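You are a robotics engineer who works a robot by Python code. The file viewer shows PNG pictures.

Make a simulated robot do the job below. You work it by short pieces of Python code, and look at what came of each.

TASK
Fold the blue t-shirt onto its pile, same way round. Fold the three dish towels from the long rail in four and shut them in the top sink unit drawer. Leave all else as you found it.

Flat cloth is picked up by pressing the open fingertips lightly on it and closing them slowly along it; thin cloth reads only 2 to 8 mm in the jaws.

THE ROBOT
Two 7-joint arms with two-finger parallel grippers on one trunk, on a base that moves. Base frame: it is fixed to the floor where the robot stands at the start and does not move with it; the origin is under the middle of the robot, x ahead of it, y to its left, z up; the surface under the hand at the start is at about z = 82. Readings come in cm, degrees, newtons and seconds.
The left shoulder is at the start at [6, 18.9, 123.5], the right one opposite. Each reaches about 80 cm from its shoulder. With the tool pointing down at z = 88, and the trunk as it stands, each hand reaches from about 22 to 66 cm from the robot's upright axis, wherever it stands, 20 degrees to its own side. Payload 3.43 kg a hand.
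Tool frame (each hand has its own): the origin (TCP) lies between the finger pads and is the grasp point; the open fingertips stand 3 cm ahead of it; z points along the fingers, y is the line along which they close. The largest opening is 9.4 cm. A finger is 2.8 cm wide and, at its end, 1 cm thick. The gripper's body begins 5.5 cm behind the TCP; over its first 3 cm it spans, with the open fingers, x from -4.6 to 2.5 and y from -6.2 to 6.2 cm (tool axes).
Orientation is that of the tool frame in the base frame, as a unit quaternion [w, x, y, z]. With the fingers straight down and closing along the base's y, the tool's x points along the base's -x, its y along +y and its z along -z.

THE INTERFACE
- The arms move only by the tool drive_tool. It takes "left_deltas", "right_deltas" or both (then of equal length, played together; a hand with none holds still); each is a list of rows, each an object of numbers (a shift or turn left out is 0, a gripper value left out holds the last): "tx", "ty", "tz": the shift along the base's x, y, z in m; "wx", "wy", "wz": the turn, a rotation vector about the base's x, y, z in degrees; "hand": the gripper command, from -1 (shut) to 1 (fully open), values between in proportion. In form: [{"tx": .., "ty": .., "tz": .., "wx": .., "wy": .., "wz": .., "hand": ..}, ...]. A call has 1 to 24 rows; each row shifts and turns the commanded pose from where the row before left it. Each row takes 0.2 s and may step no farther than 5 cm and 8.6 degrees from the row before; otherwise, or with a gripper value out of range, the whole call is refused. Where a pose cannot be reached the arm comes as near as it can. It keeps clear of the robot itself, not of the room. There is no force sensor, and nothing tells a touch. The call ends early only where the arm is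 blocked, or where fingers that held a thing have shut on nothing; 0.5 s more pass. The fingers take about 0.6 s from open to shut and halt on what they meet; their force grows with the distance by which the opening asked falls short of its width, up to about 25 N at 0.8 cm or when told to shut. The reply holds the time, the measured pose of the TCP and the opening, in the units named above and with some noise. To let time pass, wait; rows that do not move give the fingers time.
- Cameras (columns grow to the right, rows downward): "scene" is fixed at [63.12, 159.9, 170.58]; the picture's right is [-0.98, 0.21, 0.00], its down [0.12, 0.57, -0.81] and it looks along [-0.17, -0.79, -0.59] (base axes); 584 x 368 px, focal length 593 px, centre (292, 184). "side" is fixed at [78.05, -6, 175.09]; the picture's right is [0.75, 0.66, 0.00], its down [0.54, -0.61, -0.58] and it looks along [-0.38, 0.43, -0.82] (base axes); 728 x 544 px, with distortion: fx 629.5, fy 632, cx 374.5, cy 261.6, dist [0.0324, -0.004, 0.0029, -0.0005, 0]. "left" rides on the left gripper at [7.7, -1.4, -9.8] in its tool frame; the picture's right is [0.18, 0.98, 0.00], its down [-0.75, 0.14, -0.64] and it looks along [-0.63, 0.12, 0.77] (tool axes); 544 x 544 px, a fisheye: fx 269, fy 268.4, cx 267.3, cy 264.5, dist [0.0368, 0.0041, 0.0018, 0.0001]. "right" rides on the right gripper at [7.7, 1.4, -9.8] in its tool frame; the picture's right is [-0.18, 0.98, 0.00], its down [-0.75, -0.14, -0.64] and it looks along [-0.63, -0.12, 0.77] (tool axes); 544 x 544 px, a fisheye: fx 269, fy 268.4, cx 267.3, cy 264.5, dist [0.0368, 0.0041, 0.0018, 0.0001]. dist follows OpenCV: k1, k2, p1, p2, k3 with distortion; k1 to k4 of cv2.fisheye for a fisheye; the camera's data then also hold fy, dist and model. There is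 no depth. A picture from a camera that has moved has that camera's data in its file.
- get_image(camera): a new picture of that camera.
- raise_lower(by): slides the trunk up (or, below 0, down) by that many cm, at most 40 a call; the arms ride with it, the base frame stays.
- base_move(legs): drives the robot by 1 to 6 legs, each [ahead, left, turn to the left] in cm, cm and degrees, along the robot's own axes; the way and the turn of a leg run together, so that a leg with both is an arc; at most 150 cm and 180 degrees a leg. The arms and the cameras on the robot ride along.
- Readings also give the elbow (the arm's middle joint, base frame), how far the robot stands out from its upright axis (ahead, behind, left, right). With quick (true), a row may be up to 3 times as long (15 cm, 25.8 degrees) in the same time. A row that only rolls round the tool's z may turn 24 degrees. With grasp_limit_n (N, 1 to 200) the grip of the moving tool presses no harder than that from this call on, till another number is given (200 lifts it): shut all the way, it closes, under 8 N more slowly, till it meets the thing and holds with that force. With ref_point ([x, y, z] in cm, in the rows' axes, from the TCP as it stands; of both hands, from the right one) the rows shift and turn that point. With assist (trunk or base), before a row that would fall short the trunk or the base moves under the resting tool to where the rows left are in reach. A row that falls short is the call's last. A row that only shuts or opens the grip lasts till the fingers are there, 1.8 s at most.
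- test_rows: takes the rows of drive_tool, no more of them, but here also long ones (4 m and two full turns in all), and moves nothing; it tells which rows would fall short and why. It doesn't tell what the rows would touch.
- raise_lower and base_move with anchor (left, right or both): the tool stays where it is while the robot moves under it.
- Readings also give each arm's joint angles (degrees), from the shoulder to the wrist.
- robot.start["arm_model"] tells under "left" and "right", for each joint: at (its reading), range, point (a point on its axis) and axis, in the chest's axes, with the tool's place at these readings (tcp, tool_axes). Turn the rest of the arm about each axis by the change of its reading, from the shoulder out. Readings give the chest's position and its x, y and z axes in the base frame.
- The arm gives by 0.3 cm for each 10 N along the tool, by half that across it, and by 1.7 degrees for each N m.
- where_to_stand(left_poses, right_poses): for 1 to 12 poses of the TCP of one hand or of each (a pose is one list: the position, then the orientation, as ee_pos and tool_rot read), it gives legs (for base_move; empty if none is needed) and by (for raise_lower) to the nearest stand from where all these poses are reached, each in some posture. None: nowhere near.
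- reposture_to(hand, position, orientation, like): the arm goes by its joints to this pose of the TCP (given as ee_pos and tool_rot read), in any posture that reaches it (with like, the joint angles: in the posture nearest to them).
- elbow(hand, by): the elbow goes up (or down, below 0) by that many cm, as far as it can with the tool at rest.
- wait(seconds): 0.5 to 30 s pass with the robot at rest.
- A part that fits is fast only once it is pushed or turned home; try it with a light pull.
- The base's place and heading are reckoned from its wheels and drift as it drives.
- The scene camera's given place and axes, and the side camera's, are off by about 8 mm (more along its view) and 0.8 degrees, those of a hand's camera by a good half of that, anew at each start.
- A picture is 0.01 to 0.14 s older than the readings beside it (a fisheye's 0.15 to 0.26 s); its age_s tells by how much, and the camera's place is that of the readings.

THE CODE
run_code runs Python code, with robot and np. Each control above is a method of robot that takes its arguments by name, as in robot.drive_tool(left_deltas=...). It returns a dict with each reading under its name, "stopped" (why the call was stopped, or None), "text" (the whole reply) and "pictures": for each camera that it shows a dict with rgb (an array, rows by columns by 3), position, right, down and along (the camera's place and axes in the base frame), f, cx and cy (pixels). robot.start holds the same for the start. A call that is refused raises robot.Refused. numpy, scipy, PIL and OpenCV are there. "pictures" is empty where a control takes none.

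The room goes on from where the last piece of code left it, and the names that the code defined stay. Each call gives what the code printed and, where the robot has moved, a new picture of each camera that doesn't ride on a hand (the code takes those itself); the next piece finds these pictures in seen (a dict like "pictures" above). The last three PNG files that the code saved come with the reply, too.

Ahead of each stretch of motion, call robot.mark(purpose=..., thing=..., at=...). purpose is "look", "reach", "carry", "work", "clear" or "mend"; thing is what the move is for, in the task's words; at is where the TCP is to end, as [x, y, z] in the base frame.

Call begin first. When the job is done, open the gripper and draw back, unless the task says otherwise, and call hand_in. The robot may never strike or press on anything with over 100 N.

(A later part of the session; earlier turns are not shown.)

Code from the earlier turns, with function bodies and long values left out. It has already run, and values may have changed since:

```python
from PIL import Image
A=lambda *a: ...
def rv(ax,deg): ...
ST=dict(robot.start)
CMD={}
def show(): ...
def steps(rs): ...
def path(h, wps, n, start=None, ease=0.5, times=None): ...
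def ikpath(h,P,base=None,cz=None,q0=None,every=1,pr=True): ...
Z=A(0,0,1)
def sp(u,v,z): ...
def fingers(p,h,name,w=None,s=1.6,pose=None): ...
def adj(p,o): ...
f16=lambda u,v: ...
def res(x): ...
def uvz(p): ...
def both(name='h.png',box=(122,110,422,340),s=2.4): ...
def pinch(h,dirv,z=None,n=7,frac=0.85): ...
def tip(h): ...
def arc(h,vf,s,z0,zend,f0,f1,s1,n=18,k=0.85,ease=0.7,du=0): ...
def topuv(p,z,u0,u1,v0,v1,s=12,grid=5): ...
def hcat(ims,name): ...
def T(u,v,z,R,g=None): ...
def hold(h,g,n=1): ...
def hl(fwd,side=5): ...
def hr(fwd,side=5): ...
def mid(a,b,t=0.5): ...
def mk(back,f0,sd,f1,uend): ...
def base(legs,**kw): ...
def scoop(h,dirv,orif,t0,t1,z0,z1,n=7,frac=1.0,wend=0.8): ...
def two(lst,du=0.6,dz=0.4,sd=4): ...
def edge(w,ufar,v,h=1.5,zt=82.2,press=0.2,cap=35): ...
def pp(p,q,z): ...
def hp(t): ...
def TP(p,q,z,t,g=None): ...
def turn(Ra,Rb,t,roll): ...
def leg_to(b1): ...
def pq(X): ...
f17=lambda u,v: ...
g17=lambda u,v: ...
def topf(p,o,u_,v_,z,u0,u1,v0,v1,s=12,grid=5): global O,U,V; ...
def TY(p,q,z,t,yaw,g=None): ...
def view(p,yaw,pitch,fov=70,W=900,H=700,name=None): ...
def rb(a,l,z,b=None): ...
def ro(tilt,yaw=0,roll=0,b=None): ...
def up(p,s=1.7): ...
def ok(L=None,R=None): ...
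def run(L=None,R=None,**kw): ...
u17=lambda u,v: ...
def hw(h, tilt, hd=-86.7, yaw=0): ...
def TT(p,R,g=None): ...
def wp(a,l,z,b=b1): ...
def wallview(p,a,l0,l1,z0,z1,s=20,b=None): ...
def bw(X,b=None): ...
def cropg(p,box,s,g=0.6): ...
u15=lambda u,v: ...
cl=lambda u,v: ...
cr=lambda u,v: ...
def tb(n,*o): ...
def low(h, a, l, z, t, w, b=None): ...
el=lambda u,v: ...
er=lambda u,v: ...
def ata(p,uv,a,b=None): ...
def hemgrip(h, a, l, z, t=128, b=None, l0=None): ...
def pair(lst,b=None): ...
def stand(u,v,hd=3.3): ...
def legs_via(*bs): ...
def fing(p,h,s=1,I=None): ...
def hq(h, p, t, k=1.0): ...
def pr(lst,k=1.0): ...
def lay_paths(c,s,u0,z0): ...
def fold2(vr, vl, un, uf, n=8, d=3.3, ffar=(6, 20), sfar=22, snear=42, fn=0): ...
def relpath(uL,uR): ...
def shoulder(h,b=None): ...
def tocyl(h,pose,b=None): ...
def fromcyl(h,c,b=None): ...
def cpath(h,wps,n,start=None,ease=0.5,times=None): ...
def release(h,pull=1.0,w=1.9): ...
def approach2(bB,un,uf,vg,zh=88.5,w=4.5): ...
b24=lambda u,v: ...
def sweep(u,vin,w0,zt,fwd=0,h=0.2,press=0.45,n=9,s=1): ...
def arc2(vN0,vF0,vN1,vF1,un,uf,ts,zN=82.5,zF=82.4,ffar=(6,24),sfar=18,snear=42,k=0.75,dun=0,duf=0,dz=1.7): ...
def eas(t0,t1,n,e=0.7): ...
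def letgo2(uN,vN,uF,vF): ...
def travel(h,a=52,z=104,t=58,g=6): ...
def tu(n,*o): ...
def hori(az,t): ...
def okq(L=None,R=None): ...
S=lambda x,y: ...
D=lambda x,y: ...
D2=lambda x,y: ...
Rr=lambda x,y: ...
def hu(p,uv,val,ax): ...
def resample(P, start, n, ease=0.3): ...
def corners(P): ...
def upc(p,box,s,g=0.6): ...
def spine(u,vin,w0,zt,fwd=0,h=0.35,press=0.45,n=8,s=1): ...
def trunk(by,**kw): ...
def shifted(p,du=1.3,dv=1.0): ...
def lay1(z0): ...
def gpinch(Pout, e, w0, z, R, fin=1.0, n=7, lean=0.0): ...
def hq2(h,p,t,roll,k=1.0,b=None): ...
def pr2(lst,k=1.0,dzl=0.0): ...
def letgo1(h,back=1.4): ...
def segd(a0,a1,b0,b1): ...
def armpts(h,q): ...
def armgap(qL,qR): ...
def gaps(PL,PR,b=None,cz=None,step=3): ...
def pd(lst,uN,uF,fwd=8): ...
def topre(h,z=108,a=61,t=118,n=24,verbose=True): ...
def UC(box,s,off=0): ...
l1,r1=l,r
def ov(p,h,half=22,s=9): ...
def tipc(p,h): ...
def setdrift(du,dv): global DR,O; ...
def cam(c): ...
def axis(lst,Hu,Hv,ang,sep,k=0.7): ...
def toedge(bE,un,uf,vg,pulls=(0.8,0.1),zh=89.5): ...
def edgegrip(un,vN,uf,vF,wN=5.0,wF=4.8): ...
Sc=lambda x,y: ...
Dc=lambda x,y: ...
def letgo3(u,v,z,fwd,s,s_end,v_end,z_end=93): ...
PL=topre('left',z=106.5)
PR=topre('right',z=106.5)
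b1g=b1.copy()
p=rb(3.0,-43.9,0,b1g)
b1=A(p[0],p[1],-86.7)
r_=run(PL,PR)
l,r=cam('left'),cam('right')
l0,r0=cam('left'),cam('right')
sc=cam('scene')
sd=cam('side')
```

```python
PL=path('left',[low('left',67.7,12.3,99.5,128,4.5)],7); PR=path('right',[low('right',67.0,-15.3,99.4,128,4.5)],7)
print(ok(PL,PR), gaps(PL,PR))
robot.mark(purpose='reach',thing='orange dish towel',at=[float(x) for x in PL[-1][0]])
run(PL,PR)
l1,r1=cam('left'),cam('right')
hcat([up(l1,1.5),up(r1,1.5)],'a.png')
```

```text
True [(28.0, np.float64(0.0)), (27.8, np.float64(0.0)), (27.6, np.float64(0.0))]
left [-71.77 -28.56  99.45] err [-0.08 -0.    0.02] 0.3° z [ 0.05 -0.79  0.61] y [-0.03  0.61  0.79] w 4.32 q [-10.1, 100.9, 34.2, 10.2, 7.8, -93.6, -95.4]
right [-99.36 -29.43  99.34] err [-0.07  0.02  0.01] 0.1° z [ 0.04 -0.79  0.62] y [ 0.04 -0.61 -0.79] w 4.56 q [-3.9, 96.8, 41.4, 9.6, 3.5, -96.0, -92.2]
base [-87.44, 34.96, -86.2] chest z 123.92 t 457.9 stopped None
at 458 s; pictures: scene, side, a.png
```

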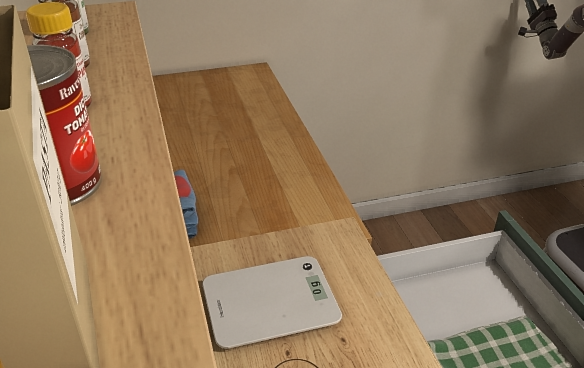

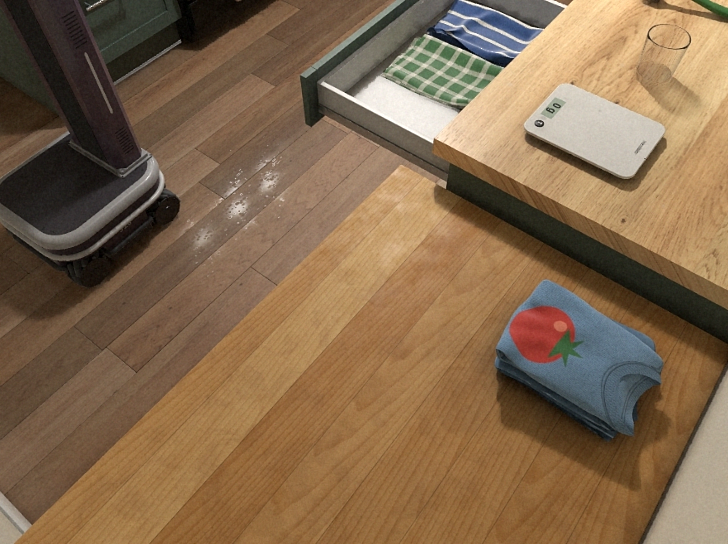

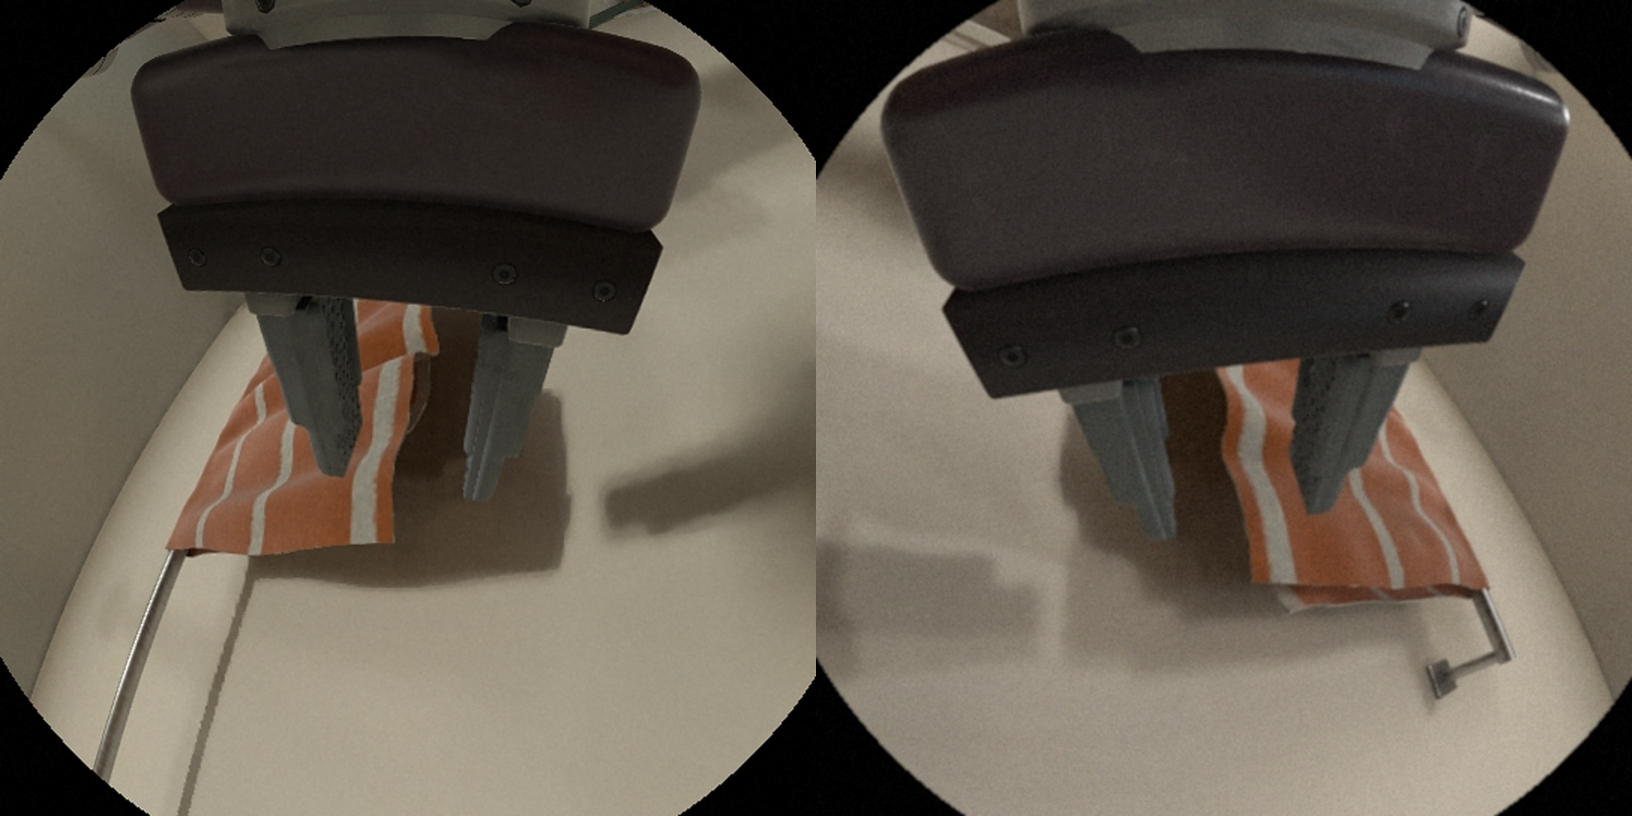

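```python
bL=(220,220,320,380); bR=(250,250,370,450)
hcat([upc(l0,bL,6),upc(l1,bL,6)],'a.png')
hcat([upc(r0,bR,5),upc(r1,bR,5)],'b.png')
```

```text
at 458 s; pictures: a.png, b.png
```

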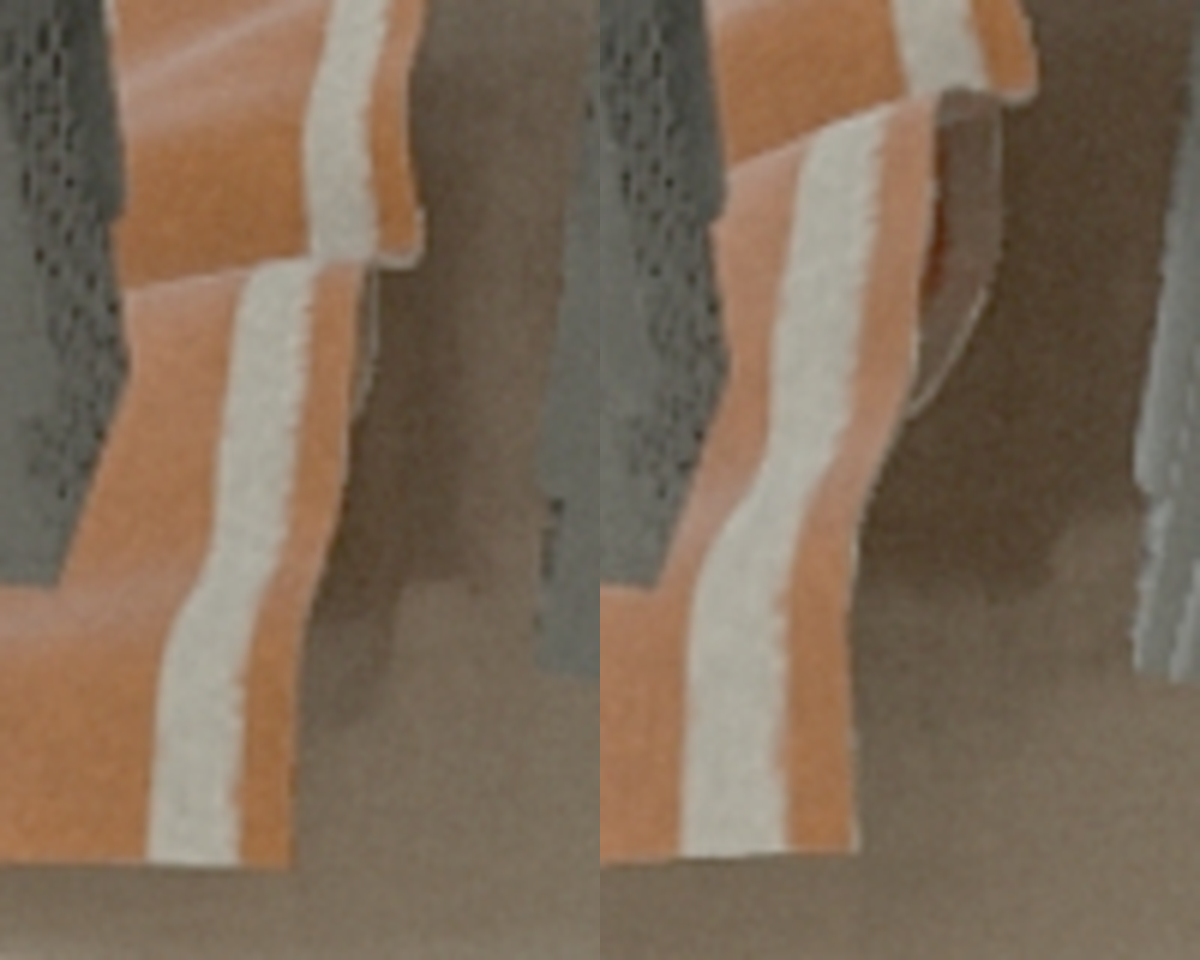

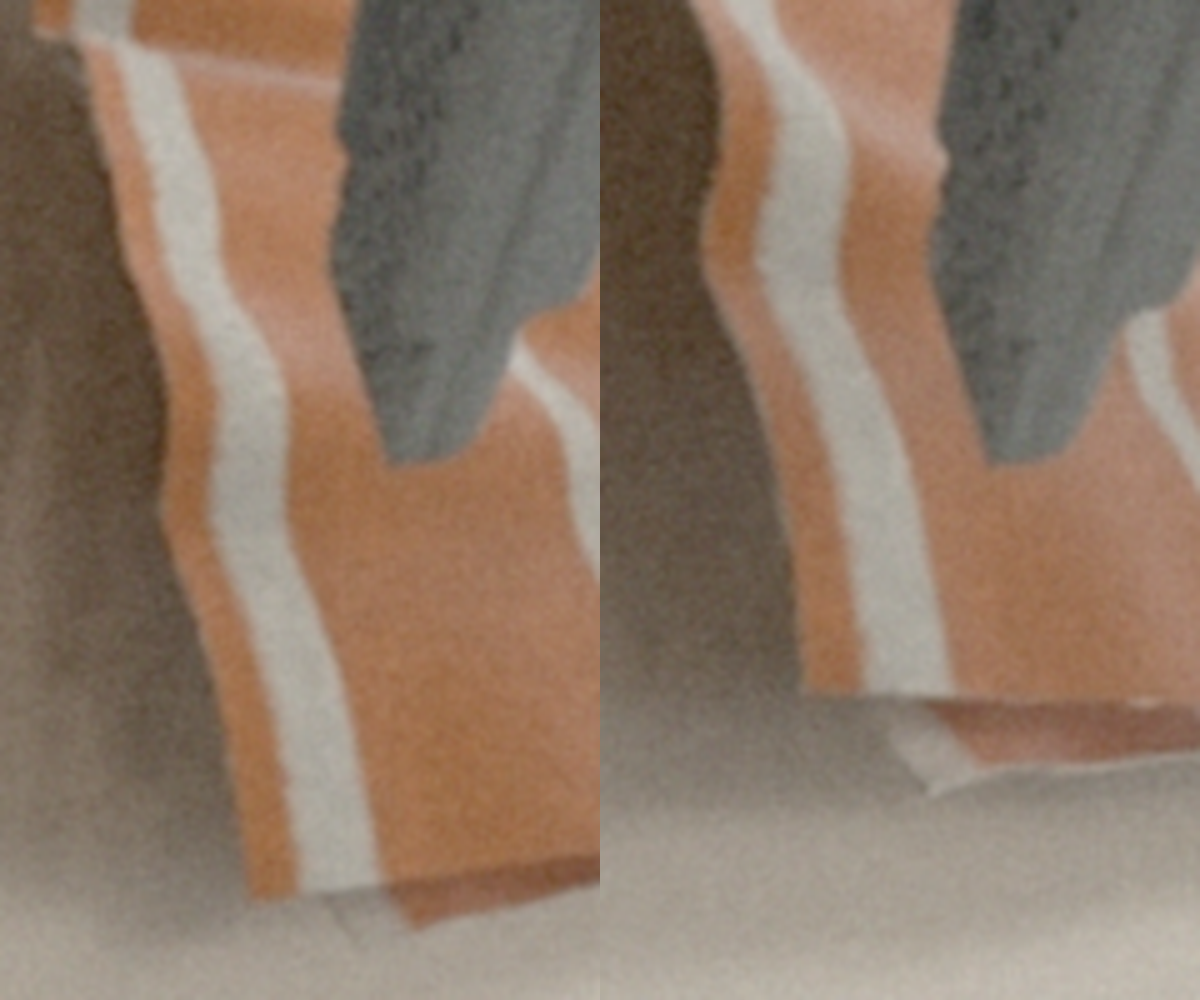

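```python
f0=UC(bL,6); f1=UC(bL,6,600); g0=UC(bR,5); g1=UC(bR,5,600)
tb('L corner',(l0,f0(292,870)),(l1,f1(859,851)))
tb('L stripe top',(l0,f0(148,864)),(l1,f1(682,858)))
tb('L stripe bot',(l0,f0(238,866)),(l1,f1(787,855)))
tb('L kink',(l0,f0(303,620)),(l1,f1(860,520)))
tb('L pleat',(l0,f0(418,264)),(l1,f1(1033,98)))
tb('R corner',(r0,g0(250,903)),(r1,g1(805,693)))
tb('R stripe bot',(r0,g0(302,895)),(r1,g1(864,694)))
tb('R stripe top',(r0,g0(382,886)),(r1,g1(953,697)))
tb('R kink',(r0,g0(163,510)),(r1,g1(702,255)))
tb('R back corner',(r0,g0(362,950)),(r1,g1(932,795)))
tb('R back stripe top',(r0,g0(415,927)),(r1,g1(982,768)))
tb('pleat LR',(l0,f0(418,264)),(r0,g0(35,38)))
for y,x in((780,857),(700,851),(620,850),(520,860)):
    print([ata(l1,f1(x,y),a) for a in (67.5,68.5,69.5)])
for y,x in((620,797),(550,789),(450,774),(350,745)):
    print([ata(r1,g1(x,y),a) for a in (66.5,67.5,68.5)])
```

```text
L corner [ 69.1  14.4 103.7] [0.03, 0.03]
L stripe top [ 68.7  14.5 105.9] [0.02, 0.02]
L stripe bot [ 68.8  14.5 104.4] [0.0, 0.0]
L kink [ 67.9  10.9 103.6] [0.0, 0.0]
L pleat [ 69.3   2.1 103.7] [0.02, 0.02]
R corner [ 67.4 -17.9 102.8] [0.02, 0.02]
R stripe bot [ 67.4 -17.9 103.7] [0.02, 0.02]
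R stripe top [ 67.3 -18.  105.2] [0.03, 0.03]
R kink [ 68.3 -10.9 103.4] [0.03, 0.03]
R back corner [ 68.2 -18.9 105.2] [0.08, 0.08]
R back stripe top [ 68.1 -18.7 106.3] [0.01, 0.01]
pleat LR [ 69.4   2.1 103.6] [0.16, 0.16]
[array([ 67.5,  14.5, 102.3]), array([ 68.5,  13.9, 103.3]), array([ 69.5,  13.3, 104.3])]
[array([ 67.5,  13.6, 102.6]), array([ 68.5,  12.9, 103.7]), array([ 69.5,  12.2, 104.7])]
[array([ 67.5,  12.6, 102.9]), array([ 68.5,  11.8, 104. ]), array([ 69.5,  11. , 105.1])]
[array([ 67.5,  11.3, 103.1]), array([ 68.5,  10.3, 104.2]), array([ 69.5,   9.4, 105.3])]
[array([ 66.5, -17.4, 102. ]), array([ 67.5, -17. , 103. ]), array([ 68.5, -16.5, 104. ])]
[array([ 66.5, -16.6, 102.1]), array([ 67.5, -16. , 103.1]), array([ 68.5, -15.5, 104.1])]
[array([ 66.5, -15.3, 102.2]), array([ 67.5, -14.6, 103.3]), array([ 68.5, -13.9, 104.3])]
[array([ 66.5, -13.9, 102.1]), array([ 67.5, -13.1, 103.1]), array([ 68.5, -12.3, 104.1])]
at 458 s; pictures: none, as the robot has not moved
```

```python
def avg(c,n=8):
    ps=[cam(c) for _ in range(n)]; p=dict(ps[0]); p['rgb']=np.mean([q['rgb'].astype(float) for q in ps],0).round().astype(np.uint8); return p
r1a=avg('right'); l1a=avg('left')
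from PIL import ImageOps
hcat([ImageOps.autocontrast(upc(r1a,(230,220,370,440),5,0.45),cutoff=1),ImageOps.autocontrast(upc(l1a,(200,190,340,410),5,0.45),cutoff=1)],'a.png')
```

```text
at 458 s; pictures: a.png
```

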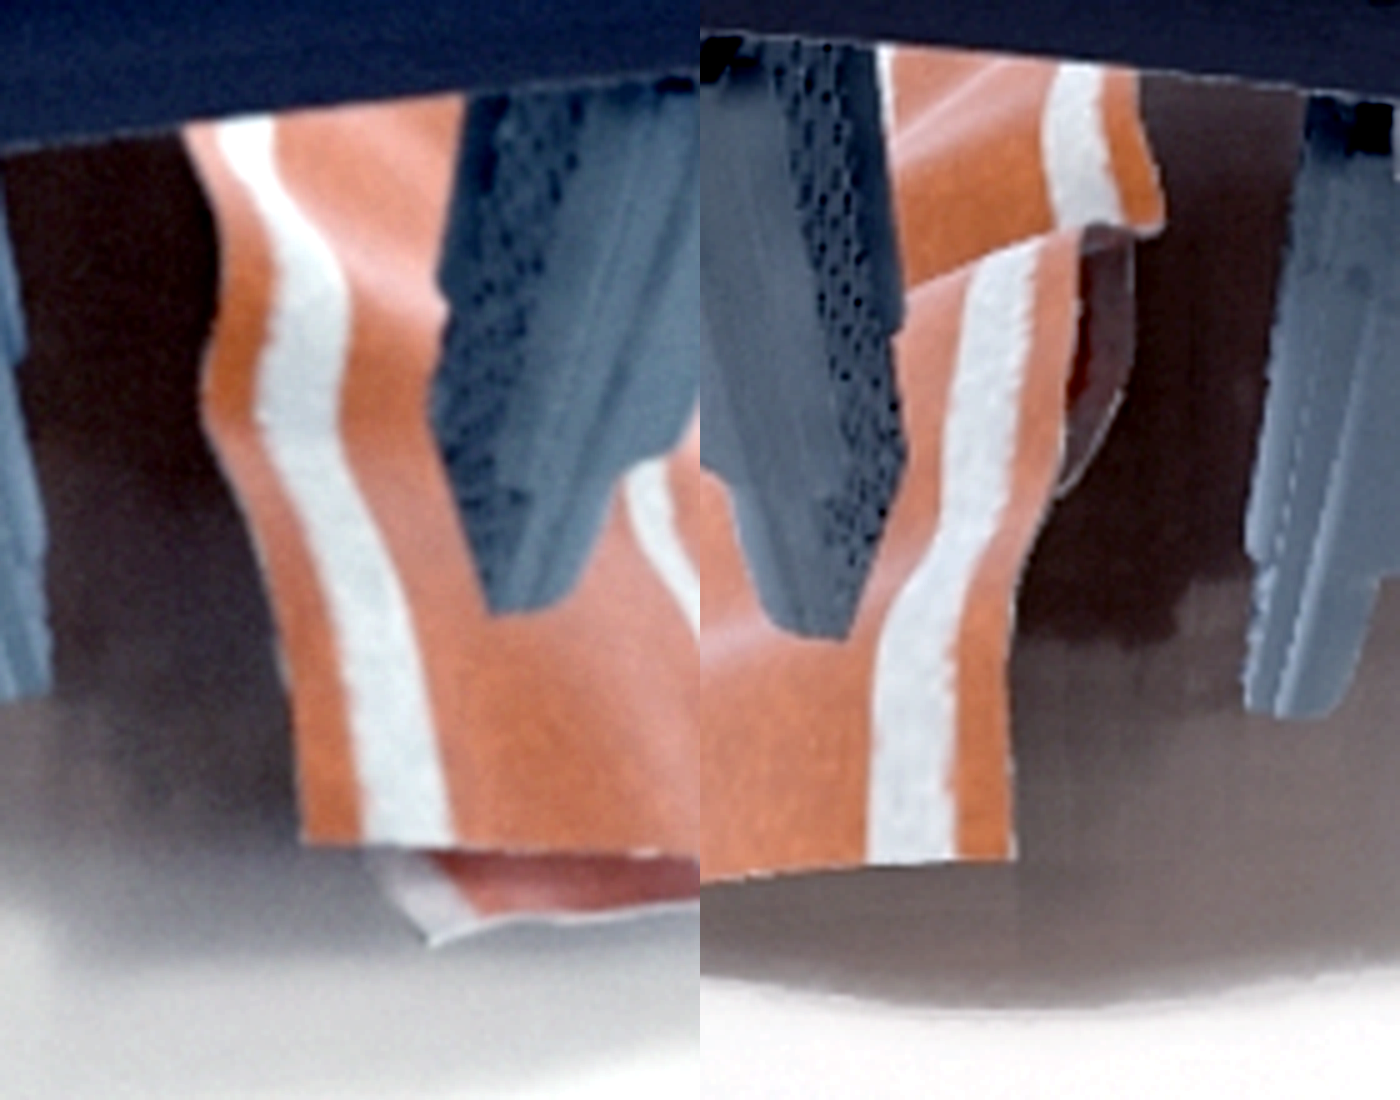

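```python
gg=UC((230,220,370,440),5)
print([hu(r1a,gg(x,y),105.3,2) is not None and bw(sp(*hu(r1a,gg(x,y),105.3,2))) for x,y in((432,945),(390,895),(368,850))])
PL=hemgrip('left',68.3,12.0,103.65); PR=hemgrip('right',67.45,-15.5,103.1)
print(ok(PL,PR))
robot.mark(purpose='reach',thing='orange dish towel',at=[float(x) for x in PL[-1][0]])
run(PL,PR)
l2,r2=cam('left'),cam('right')
hcat([up(l2,1.5),up(r2,1.5)],'a.png')
```

```text
[array([ 68.1, -19. , 105.3]), array([ 68.6, -18.2, 105.3]), array([ 68.8, -17.5, 105.3])]
True
left [-71.97 -30.16 104.87] err [-0.07 -0.01 -0.01] 0.3° z [ 0.04 -0.79  0.61] y [-0.04  0.61  0.79] w 0.2 q [-10.0, 85.6, 40.8, 20.7, 7.4, -95.4, -95.5]
right [-99.48 -30.85 104.32] err [-0.07  0.03 -0.01] 0.2° z [ 0.04 -0.79  0.61] y [ 0.04 -0.61 -0.79] w 0.2 q [-3.5, 82.5, 47.3, 19.7, 3.2, -97.5, -92.0]
base [-87.44, 34.96, -86.2] chest z 124.21 t 461.0 stopped None
at 461 s; pictures: scene, side, a.png
```

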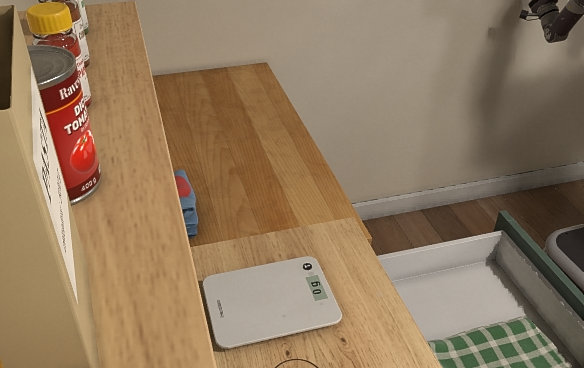

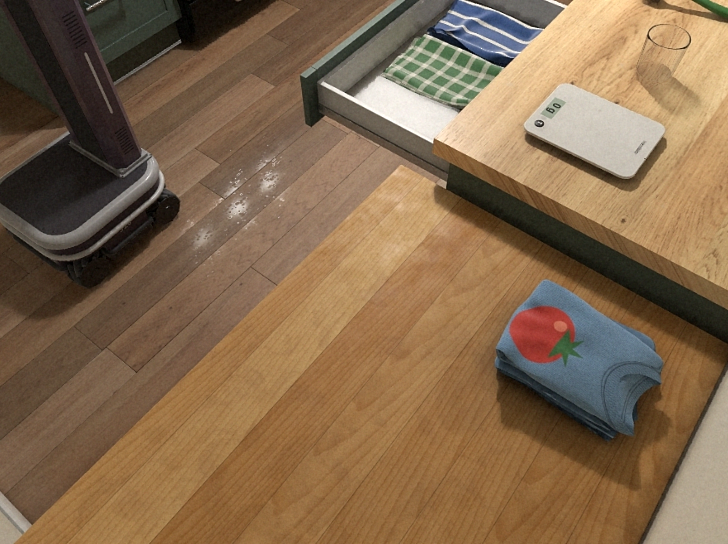

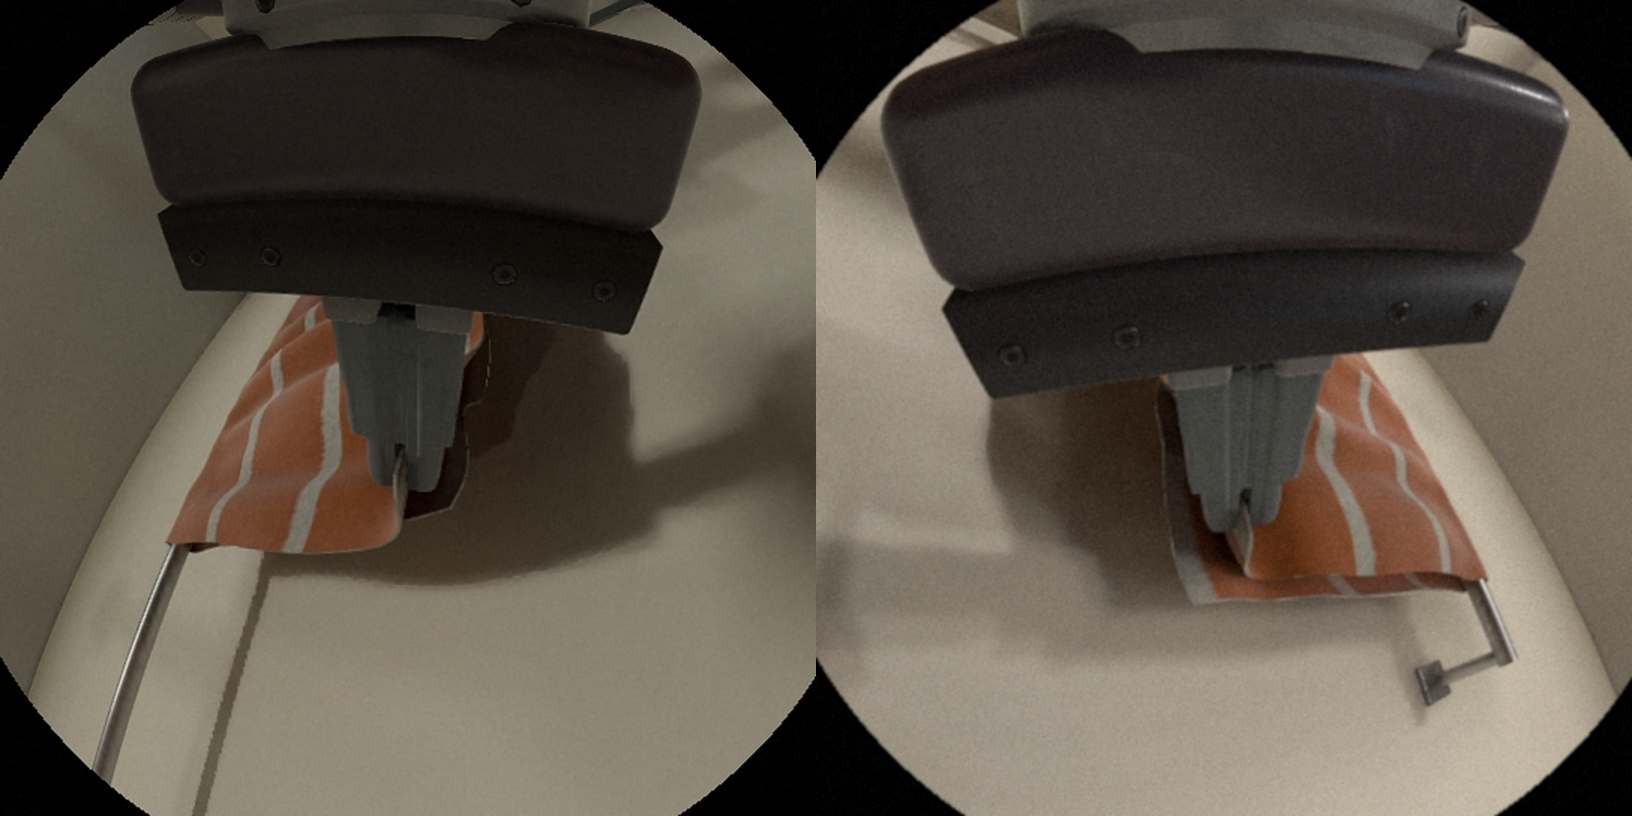

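```python
bc=A(ST['robot x, y, heading'])
print([bw(A(CMD[h][0])+3*CMD[h][1].as_matrix()[:,2],bc) for h in('left','right')])
WL,WR=pair([(59,-2.3,27.9,110,0,122),(53.5,-2.0,28.8,123,0,104),(54,0,29.6,143,0,82)],bc)
PL=path('left',WL,20); PR=path('right',WR,20)
print(ok(PL,PR),gaps(PL,PR))
o=ikpath('left',PL); o=ikpath('right',PR)
```

```text
[array([ 68.4,  11.2, 106.7]), array([ 67.3, -16.3, 106.2])]
True [(27.5, np.float64(0.0)), (27.7, np.float64(0.0)), (28.1, np.float64(0.0)), (28.7, np.float64(0.0)), (29.1, np.float64(0.0)), (29.4, np.float64(0.0)), (29.6, np.float64(0.0))]
l 0 [-71.9 -28.8 105.1] q [-10.  82.  44.  23.   8. -97. -95.] e 0.00 elb [-71.   4. 114.] wr [-73. -13.  93.]
l 1 [-72.  -27.3 105.3] q [ -10.   77.   50.   26.    8. -100.  -95.] e 0.00 elb [-71.   4. 116.] wr [-73. -11.  93.]
l 2 [-72.  -25.7 105.8] q [ -11.   71.   55.   30.    9. -102.  -94.] e 0.00 elb [-71.   5. 117.] wr [-73.  -9.  94.]
l 3 [-72.  -24.  106.4] q [ -11.   65.   61.   34.    9. -105.  -94.] e 0.00 elb [-72.   5. 119.] wr [-73.  -7.  95.]
l 4 [-72.1 -22.1 107.3] q [ -12.   58.   66.   39.   10. -107.  -93.] e 0.00 elb [-72.   6. 121.] wr [-73.  -5.  96.]
l 5 [-72.1 -20.5 108.5] q [ -12.   51.   71.   45.   11. -108.  -93.] e 0.00 elb [-72.   7. 123.] wr [-73.  -3.  98.]
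l 6 [-72.1 -18.8 110.4] q [ -13.   40.   75.   54.   12. -108.  -92.] e 0.00 elb [-72.   8. 127.] wr [-73.  -1. 101.]
l 7 [-72.  -17.2 113.2] q [ -14.   27.   78.   65.   13. -106.  -92.] e 0.00 elb [-72.   9. 131.] wr [-73.   1. 105.]
l 8 [-71.9 -15.7 116.6] q [ -14.   14.   78.   78.   13. -101.  -92.] e 0.00 elb [-72.  11. 136.] wr [-73.   3. 109.]
l 9 [-71.8 -14.8 120.3] q [-14.   2.  75.  90.  14. -94. -93.] e 0.00 elb [-71.  14. 140.] wr [-73.   5. 115.]
l 10 [-71.6 -14.7 123.7] q [-14.  -6.  70.  98.  14. -85. -94.] e 0.00 elb [-71.  17. 144.] wr [-73.   5. 119.]
l 11 [-71.4 -14.7 126.9] q [-14. -13.  65. 104.  14. -75. -96.] e 0.00 elb [-70.  20. 147.] wr [-73.   6. 124.]
l 12 [-71.1 -14.7 130. ] q [-13. -17.  57. 109.  15. -66. -97.] e 0.00 elb [-70.  22. 149.] wr [-72.   6. 128.]
l 13 [-70.8 -14.7 132.8] q [-13. -17.  47. 114.  15. -57. -99.] e 0.00 elb [-69.  24. 152.] wr [-72.   6. 132.]
l 14 [-70.5 -14.8 135.3] q [ -12.  -17.   38.  117.   16.  -49. -101.] e 0.00 elb [-69.  26. 153.] wr [-72.   6. 135.]
l 15 [-70.2 -14.8 137.5] q [ -11.  -17.   32.  118.   17.  -42. -102.] e 0.00 elb [-69.  28. 154.] wr [-72.   6. 138.]
l 16 [-69.9 -14.8 139.3] q [ -11.  -17.   27.  118.   19.  -35. -105.] e 0.00 elb [-68.  29. 154.] wr [-71.   6. 141.]
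l 17 [-69.7 -14.9 140.9] q [ -10.  -17.   24.  117.   21.  -30. -107.] e 0.00 elb [-68.  30. 155.] wr [-71.   5. 143.]
l 18 [-69.5 -14.9 142.2] q [ -10.  -17.   21.  116.   23.  -25. -110.] e 0.00 elb [-68.  30. 155.] wr [-71.   5. 145.]
l 19 [-69.3 -15.  143.4] q [  -9.  -17.   19.  114.   27.  -20. -114.] e 0.00 elb [-68.  31. 155.] wr [-71.   5. 146.]
r 0 [-99.5 -29.6 104.7] q [ -4.  80.  50.  21.   3. -99. -92.] e 0.00 elb [-103.    3.  114.] wr [-100.  -13.   92.]
r 1 [-99.6 -28.3 105.1] q [  -4.   74.   56.   25.    4. -101.  -92.] e 0.00 elb [-103.    3.  116.] wr [-101.  -12.   93.]
r 2 [-99.6 -26.8 105.6] q [  -4.   68.   61.   28.    4. -103.  -92.] e 0.00 elb [-103.    3.  117.] wr [-101.  -10.   94.]
r 3 [-99.7 -25.1 106.4] q [  -4.   62.   66.   33.    4. -105.  -92.] e 0.00 elb [-103.    4.  119.] wr [-101.   -8.   95.]
r 4 [-99.8 -23.5 107.5] q [  -5.   55.   72.   38.    4. -107.  -91.] e 0.00 elb [-103.    4.  121.] wr [-101.   -6.   96.]
r 5 [-100.   -22.   108.9] q [  -5.   46.   76.   44.    4. -107.  -91.] e 0.00 elb [-103.    5.  124.] wr [-101.   -4.   98.]
r 6 [-100.1  -20.4  111. ] q [  -5.   35.   81.   53.    5. -106.  -91.] e 0.00 elb [-103.    6.  127.] wr [-101.   -2.  102.]
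r 7 [-100.2  -18.8  113.8] q [  -5.   22.   83.   65.    5. -104.  -91.] e 0.00 elb [-103.    8.  132.] wr [-101.   -0.  106.]
r 8 [-100.4  -17.5  117.2] q [ -6.   9.  83.  78.   5. -99. -91.] e 0.00 elb [-103.   10.  136.] wr [-102.    2.  110.]
r 9 [-100.4  -16.7  120.7] q [ -6.  -3.  79.  90.   6. -92. -91.] e 0.00 elb [-103.   13.  140.] wr [-102.    3.  115.]
r 10 [-100.4  -16.6  124. ] q [ -6. -11.  74.  98.   6. -83. -92.] e 0.00 elb [-104.   15.  144.] wr [-102.    3.  120.]
r 11 [-100.3  -16.6  127.2] q [ -6. -17.  67. 104.   6. -73. -93.] e 0.00 elb [-104.   18.  147.] wr [-102.    4.  124.]
r 12 [-100.2  -16.6  130.2] q [ -7. -17.  55. 111.   7. -65. -94.] e 0.00 elb [-105.   20.  150.] wr [-102.    4.  128.]
r 13 [-100.   -16.7  133. ] q [ -7. -17.  45. 116.   8. -57. -95.] e 0.00 elb [-105.   22.  152.] wr [-101.    4.  132.]
r 14 [-99.8 -16.7 135.4] q [ -8. -17.  37. 118.  10. -48. -97.] e 0.00 elb [-105.   24.  153.] wr [-101.    4.  135.]
r 15 [-99.5 -16.7 137.6] q [ -8. -17.  31. 119.  12. -41. -99.] e 0.00 elb [-105.   26.  154.] wr [-101.    4.  138.]
r 16 [-99.3 -16.8 139.4] q [  -8.  -17.   26.  118.   15.  -35. -102.] e 0.00 elb [-106.   27.  155.] wr [-101.    4.  141.]
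r 17 [-99.2 -16.8 140.9] q [  -9.  -17.   23.  117.   18.  -29. -105.] e 0.00 elb [-106.   27.  155.] wr [-101.    4.  143.]
r 18 [-99.  -16.9 142.2] q [  -9.  -17.   21.  116.   22.  -25. -109.] e 0.00 elb [-106.   28.  155.] wr [-100.    3.  145.]
r 19 [-98.8 -16.9 143.4] q [  -9.  -16.   18.  115.   28.  -21. -115.] e 0.00 elb [-106.   28.  155.] wr [-100.    3.  146.]
at 461 s; pictures: scene, side
```

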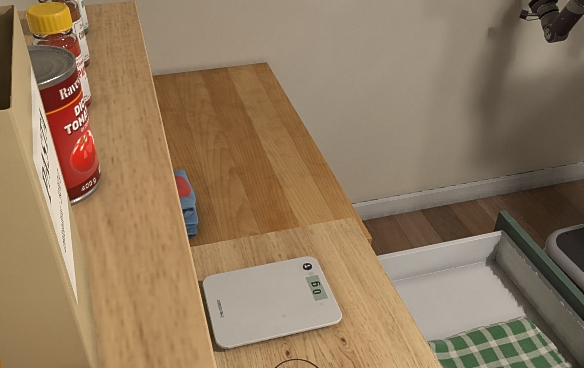

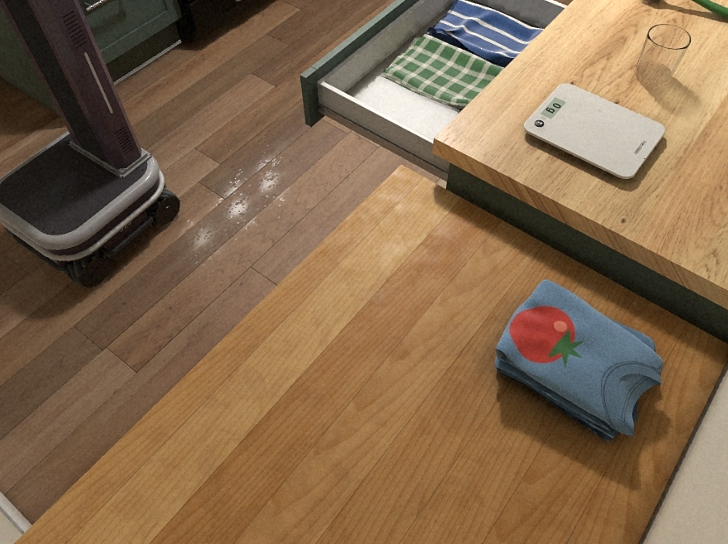

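```python
WL,WR=pair([(60,-2.3,27.9,110,0,122),(56,-2.0,28.8,123,0,104),(57.5,0,29.6,143,0,82)],bc)
PL=path('left',WL,20); PR=path('right',WR,20)
print(ok(PL,PR))
oL=ikpath('left',PL,pr=False); oR=ikpath('right',PR,pr=False)
print(np.round([o[0][1] for o in oL]),np.round([o[0][1] for o in oR]))
robot.mark(purpose='carry',thing='orange dish towel',at=[float(x) for x in PL[-1][0]])
run(PL,PR)
l2,r2=cam('left'),cam('right')
hcat([up(l2,1.5),up(r2,1.5)],'a.png')
```

```text
True
[ 82.  77.  71.  64.  57.  50.  39.  27.  15.   4.  -4. -11. -15. -17. -17. -17. -17. -17. -16. -15.] [ 80.  74.  68.  61.  54.  45.  34.  22.   9.  -1.  -9. -15. -17. -17. -17. -17. -17. -17. -16. -14.]
left [-69.11 -18.48 143.46] err [-0.05 -0.01  0.04] 0.3° z [ 0.06 -0.99 -0.14] y [ 0.01 -0.14  0.99] w 0.2 q [-8.4, -6.8, 10.7, 113.0, 24.1, -20.4, -111.6]
right [-98.66 -20.43 143.36] err [-0.07  0.   -0.06] 0.4° z [ 0.07 -0.99 -0.14] y [-0.01  0.14 -0.99] w 0.2 q [-7.7, -16.4, 28.3, 102.5, 24.1, -18.0, -111.9]
base [-87.44, 34.96, -86.2] chest z 124.17 t 465.8 stopped None
at 466 s; pictures: scene, side, a.png
```

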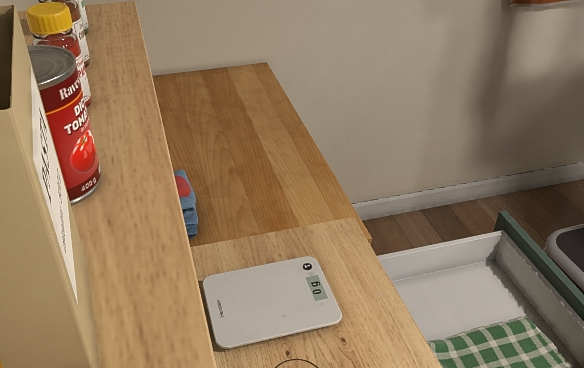

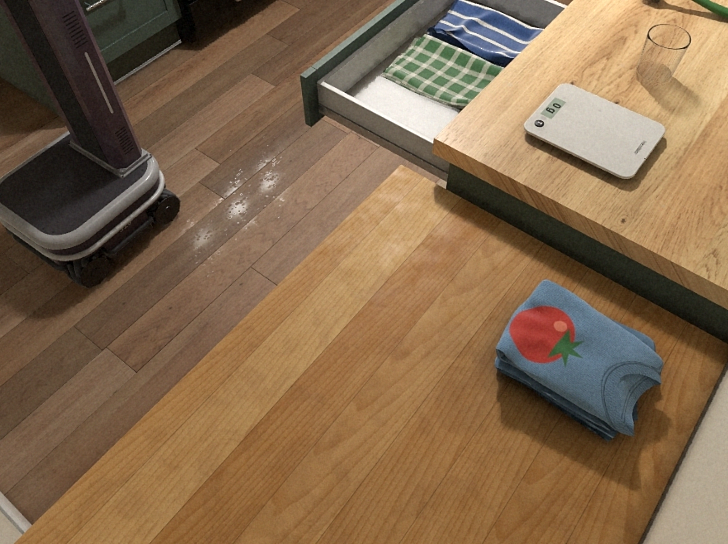

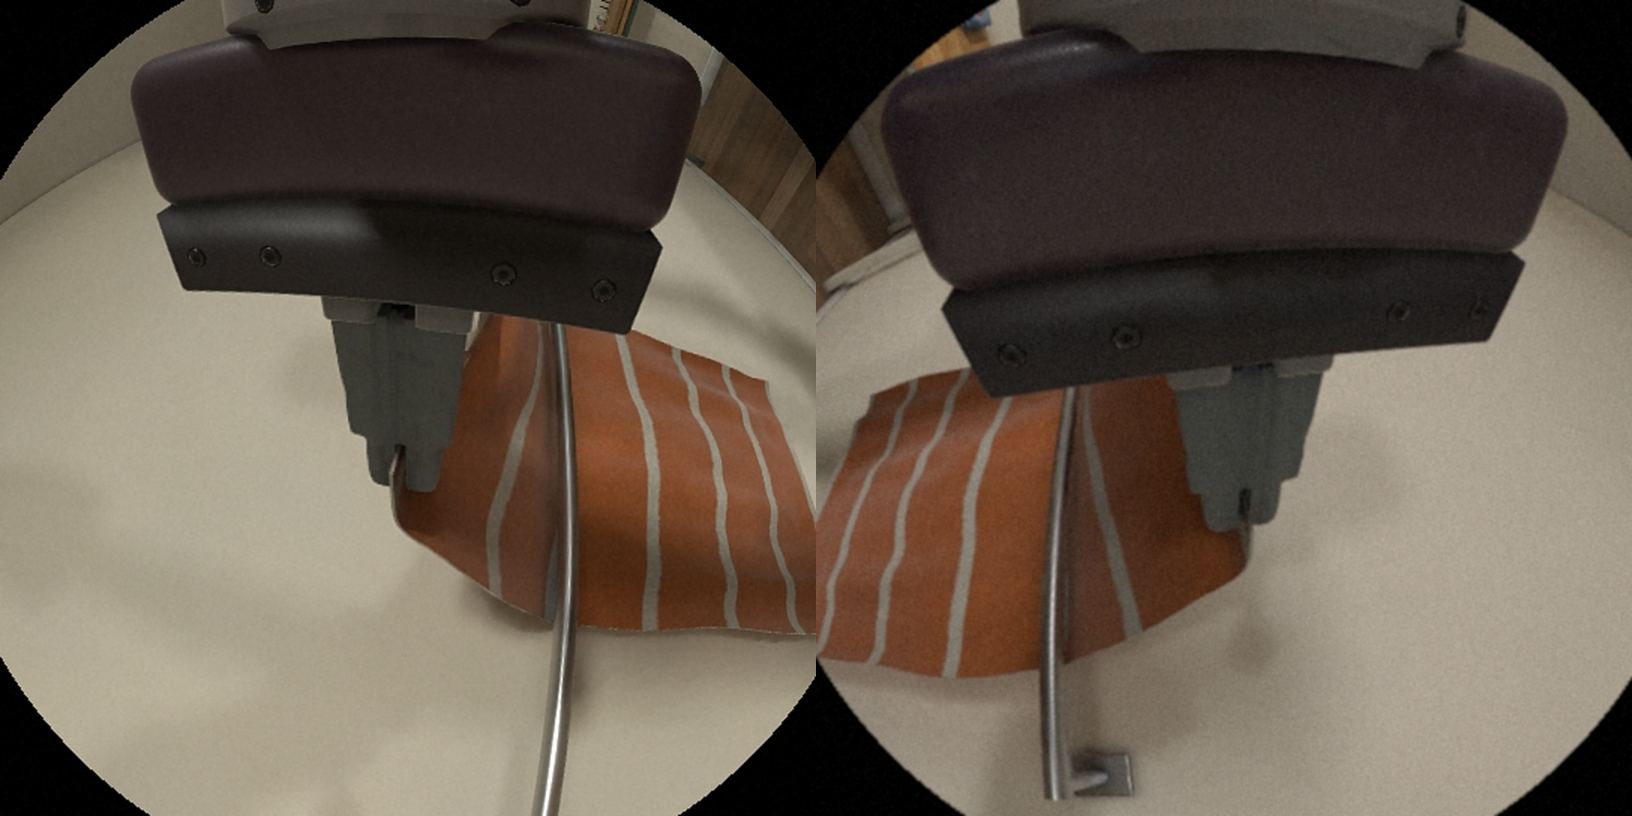

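```python
print(uvz(A(*ST['robot x, y, heading'][:2],0)))
robot.mark(purpose='carry',thing='orange dish towel',at=[float(x) for x in A(CMD['left'][0])-30*rv(Z,-86.2).apply([1,0,0])])
base([[-30,0,0]])
l2,r2=cam('left'),cam('right')
hcat([up(l2,1.5),up(r2,1.5)],'a.png')
```

```text
[-115.7   37.9    0. ]
left [-71.26  11.13 143.53] err [0. 0. 0.] 0.0° z [ 0.06 -0.99 -0.14] y [ 0.01 -0.14  0.99] w 0.2 q [-8.5, -6.8, 10.7, 113.1, 24.1, -20.5, -111.7]
right [-100.8     9.28  143.48] err [0. 0. 0.] 0.0° z [ 0.07 -0.99 -0.13] y [-0.    0.13 -0.99] w 0.2 q [-7.7, -16.4, 28.3, 102.5, 24.3, -18.1, -112.0]
base [-89.68, 64.34, -86.3] chest z 124.18 t 468.5 stopped None
at 469 s; pictures: scene, side, a.png
```

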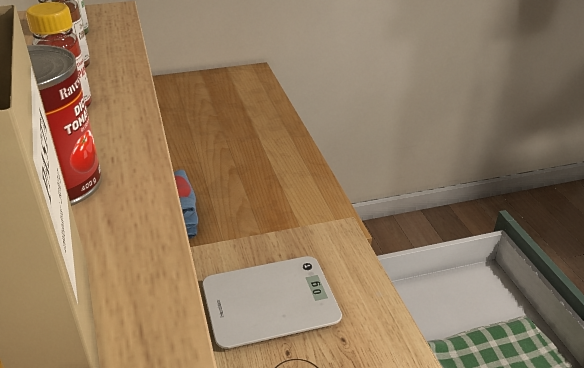

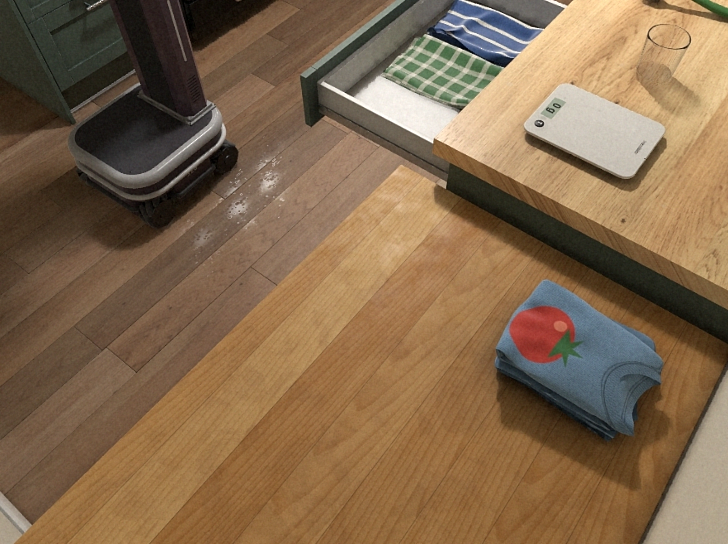

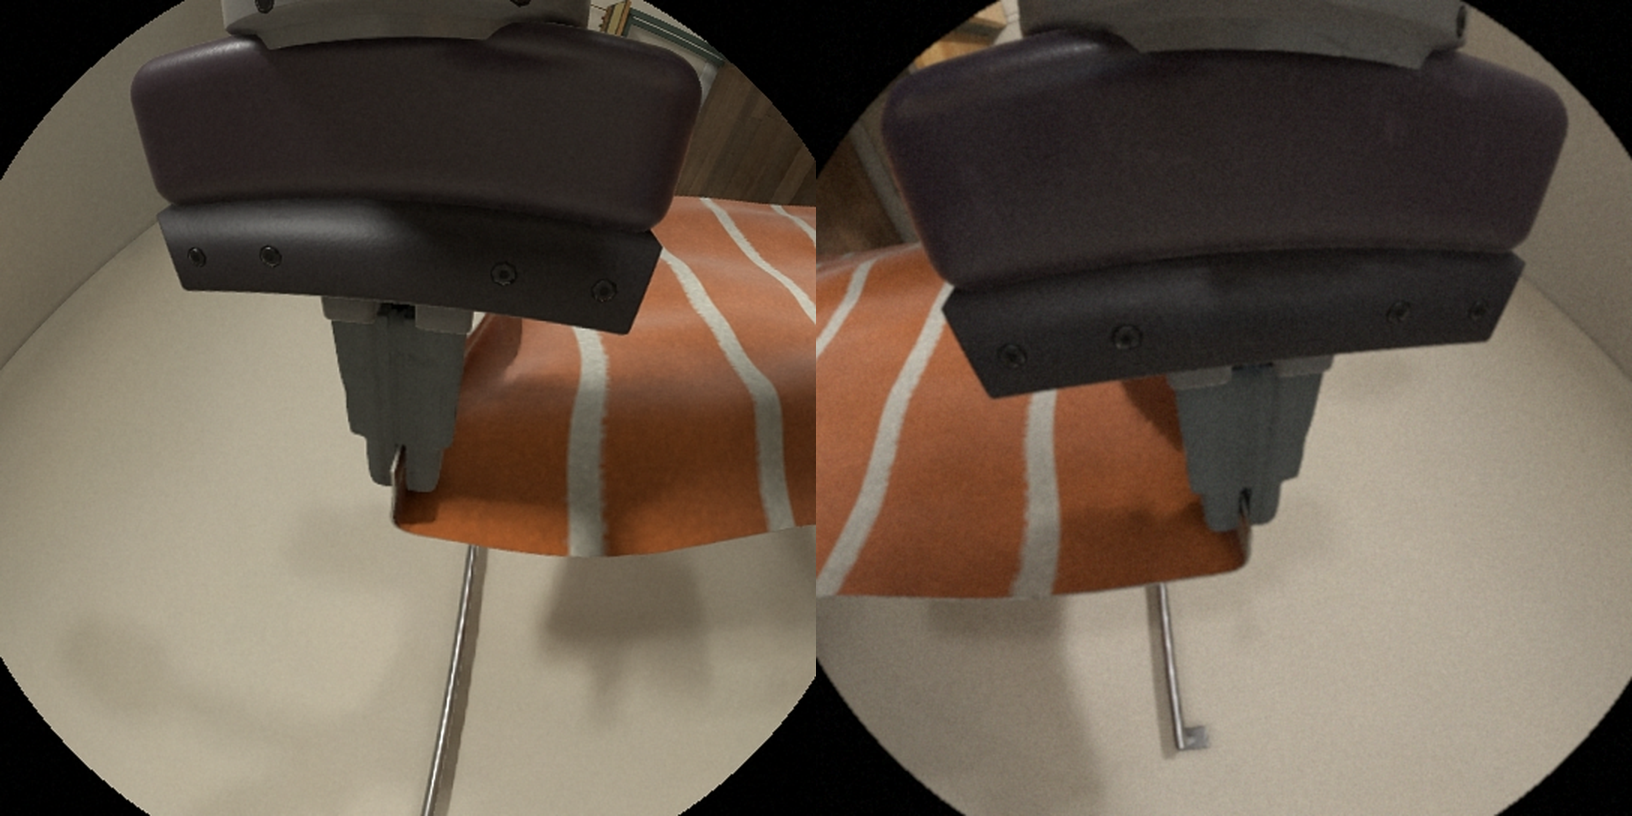

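```python
bT=stand(-68,28); lg=leg_to(bT); print(lg)
robot.mark(purpose='carry',thing='orange dish towel',at=[float(x) for x in rb(54.5,14.8,143.4,bT)])
base([lg])
l2,r2=cam('left'),cam('right'); sc=cam('scene'); sd=cam('side')
print(uvz(A(*ST['robot x, y, heading'][:2],0)))
hcat([up(l2,1.5),up(r2,1.5)],'a.png')
```

```text
[68.75898570393845, 6.728387080175201, 89.60000000000002]
left [ 14.13  45.44 143.4 ] err [0. 0. 0.] 0.0° z [ 0.99  0.06 -0.14] y [0.14 0.01 0.99] w 0.2 q [-8.5, -6.8, 10.7, 113.0, 24.1, -20.5, -111.7]
right [ 15.85  15.88 143.36] err [0. 0. 0.] 0.0° z [ 0.99  0.06 -0.14] y [-0.14 -0.   -0.99] w 0.2 q [-7.7, -16.3, 28.3, 102.5, 24.3, -18.1, -112.0]
base [-39.77, 27.41, 3.2] chest z 124.16 t 473.3 stopped None
[-68.54  27.62   0.  ]
at 474 s; pictures: scene, side, a.png
```

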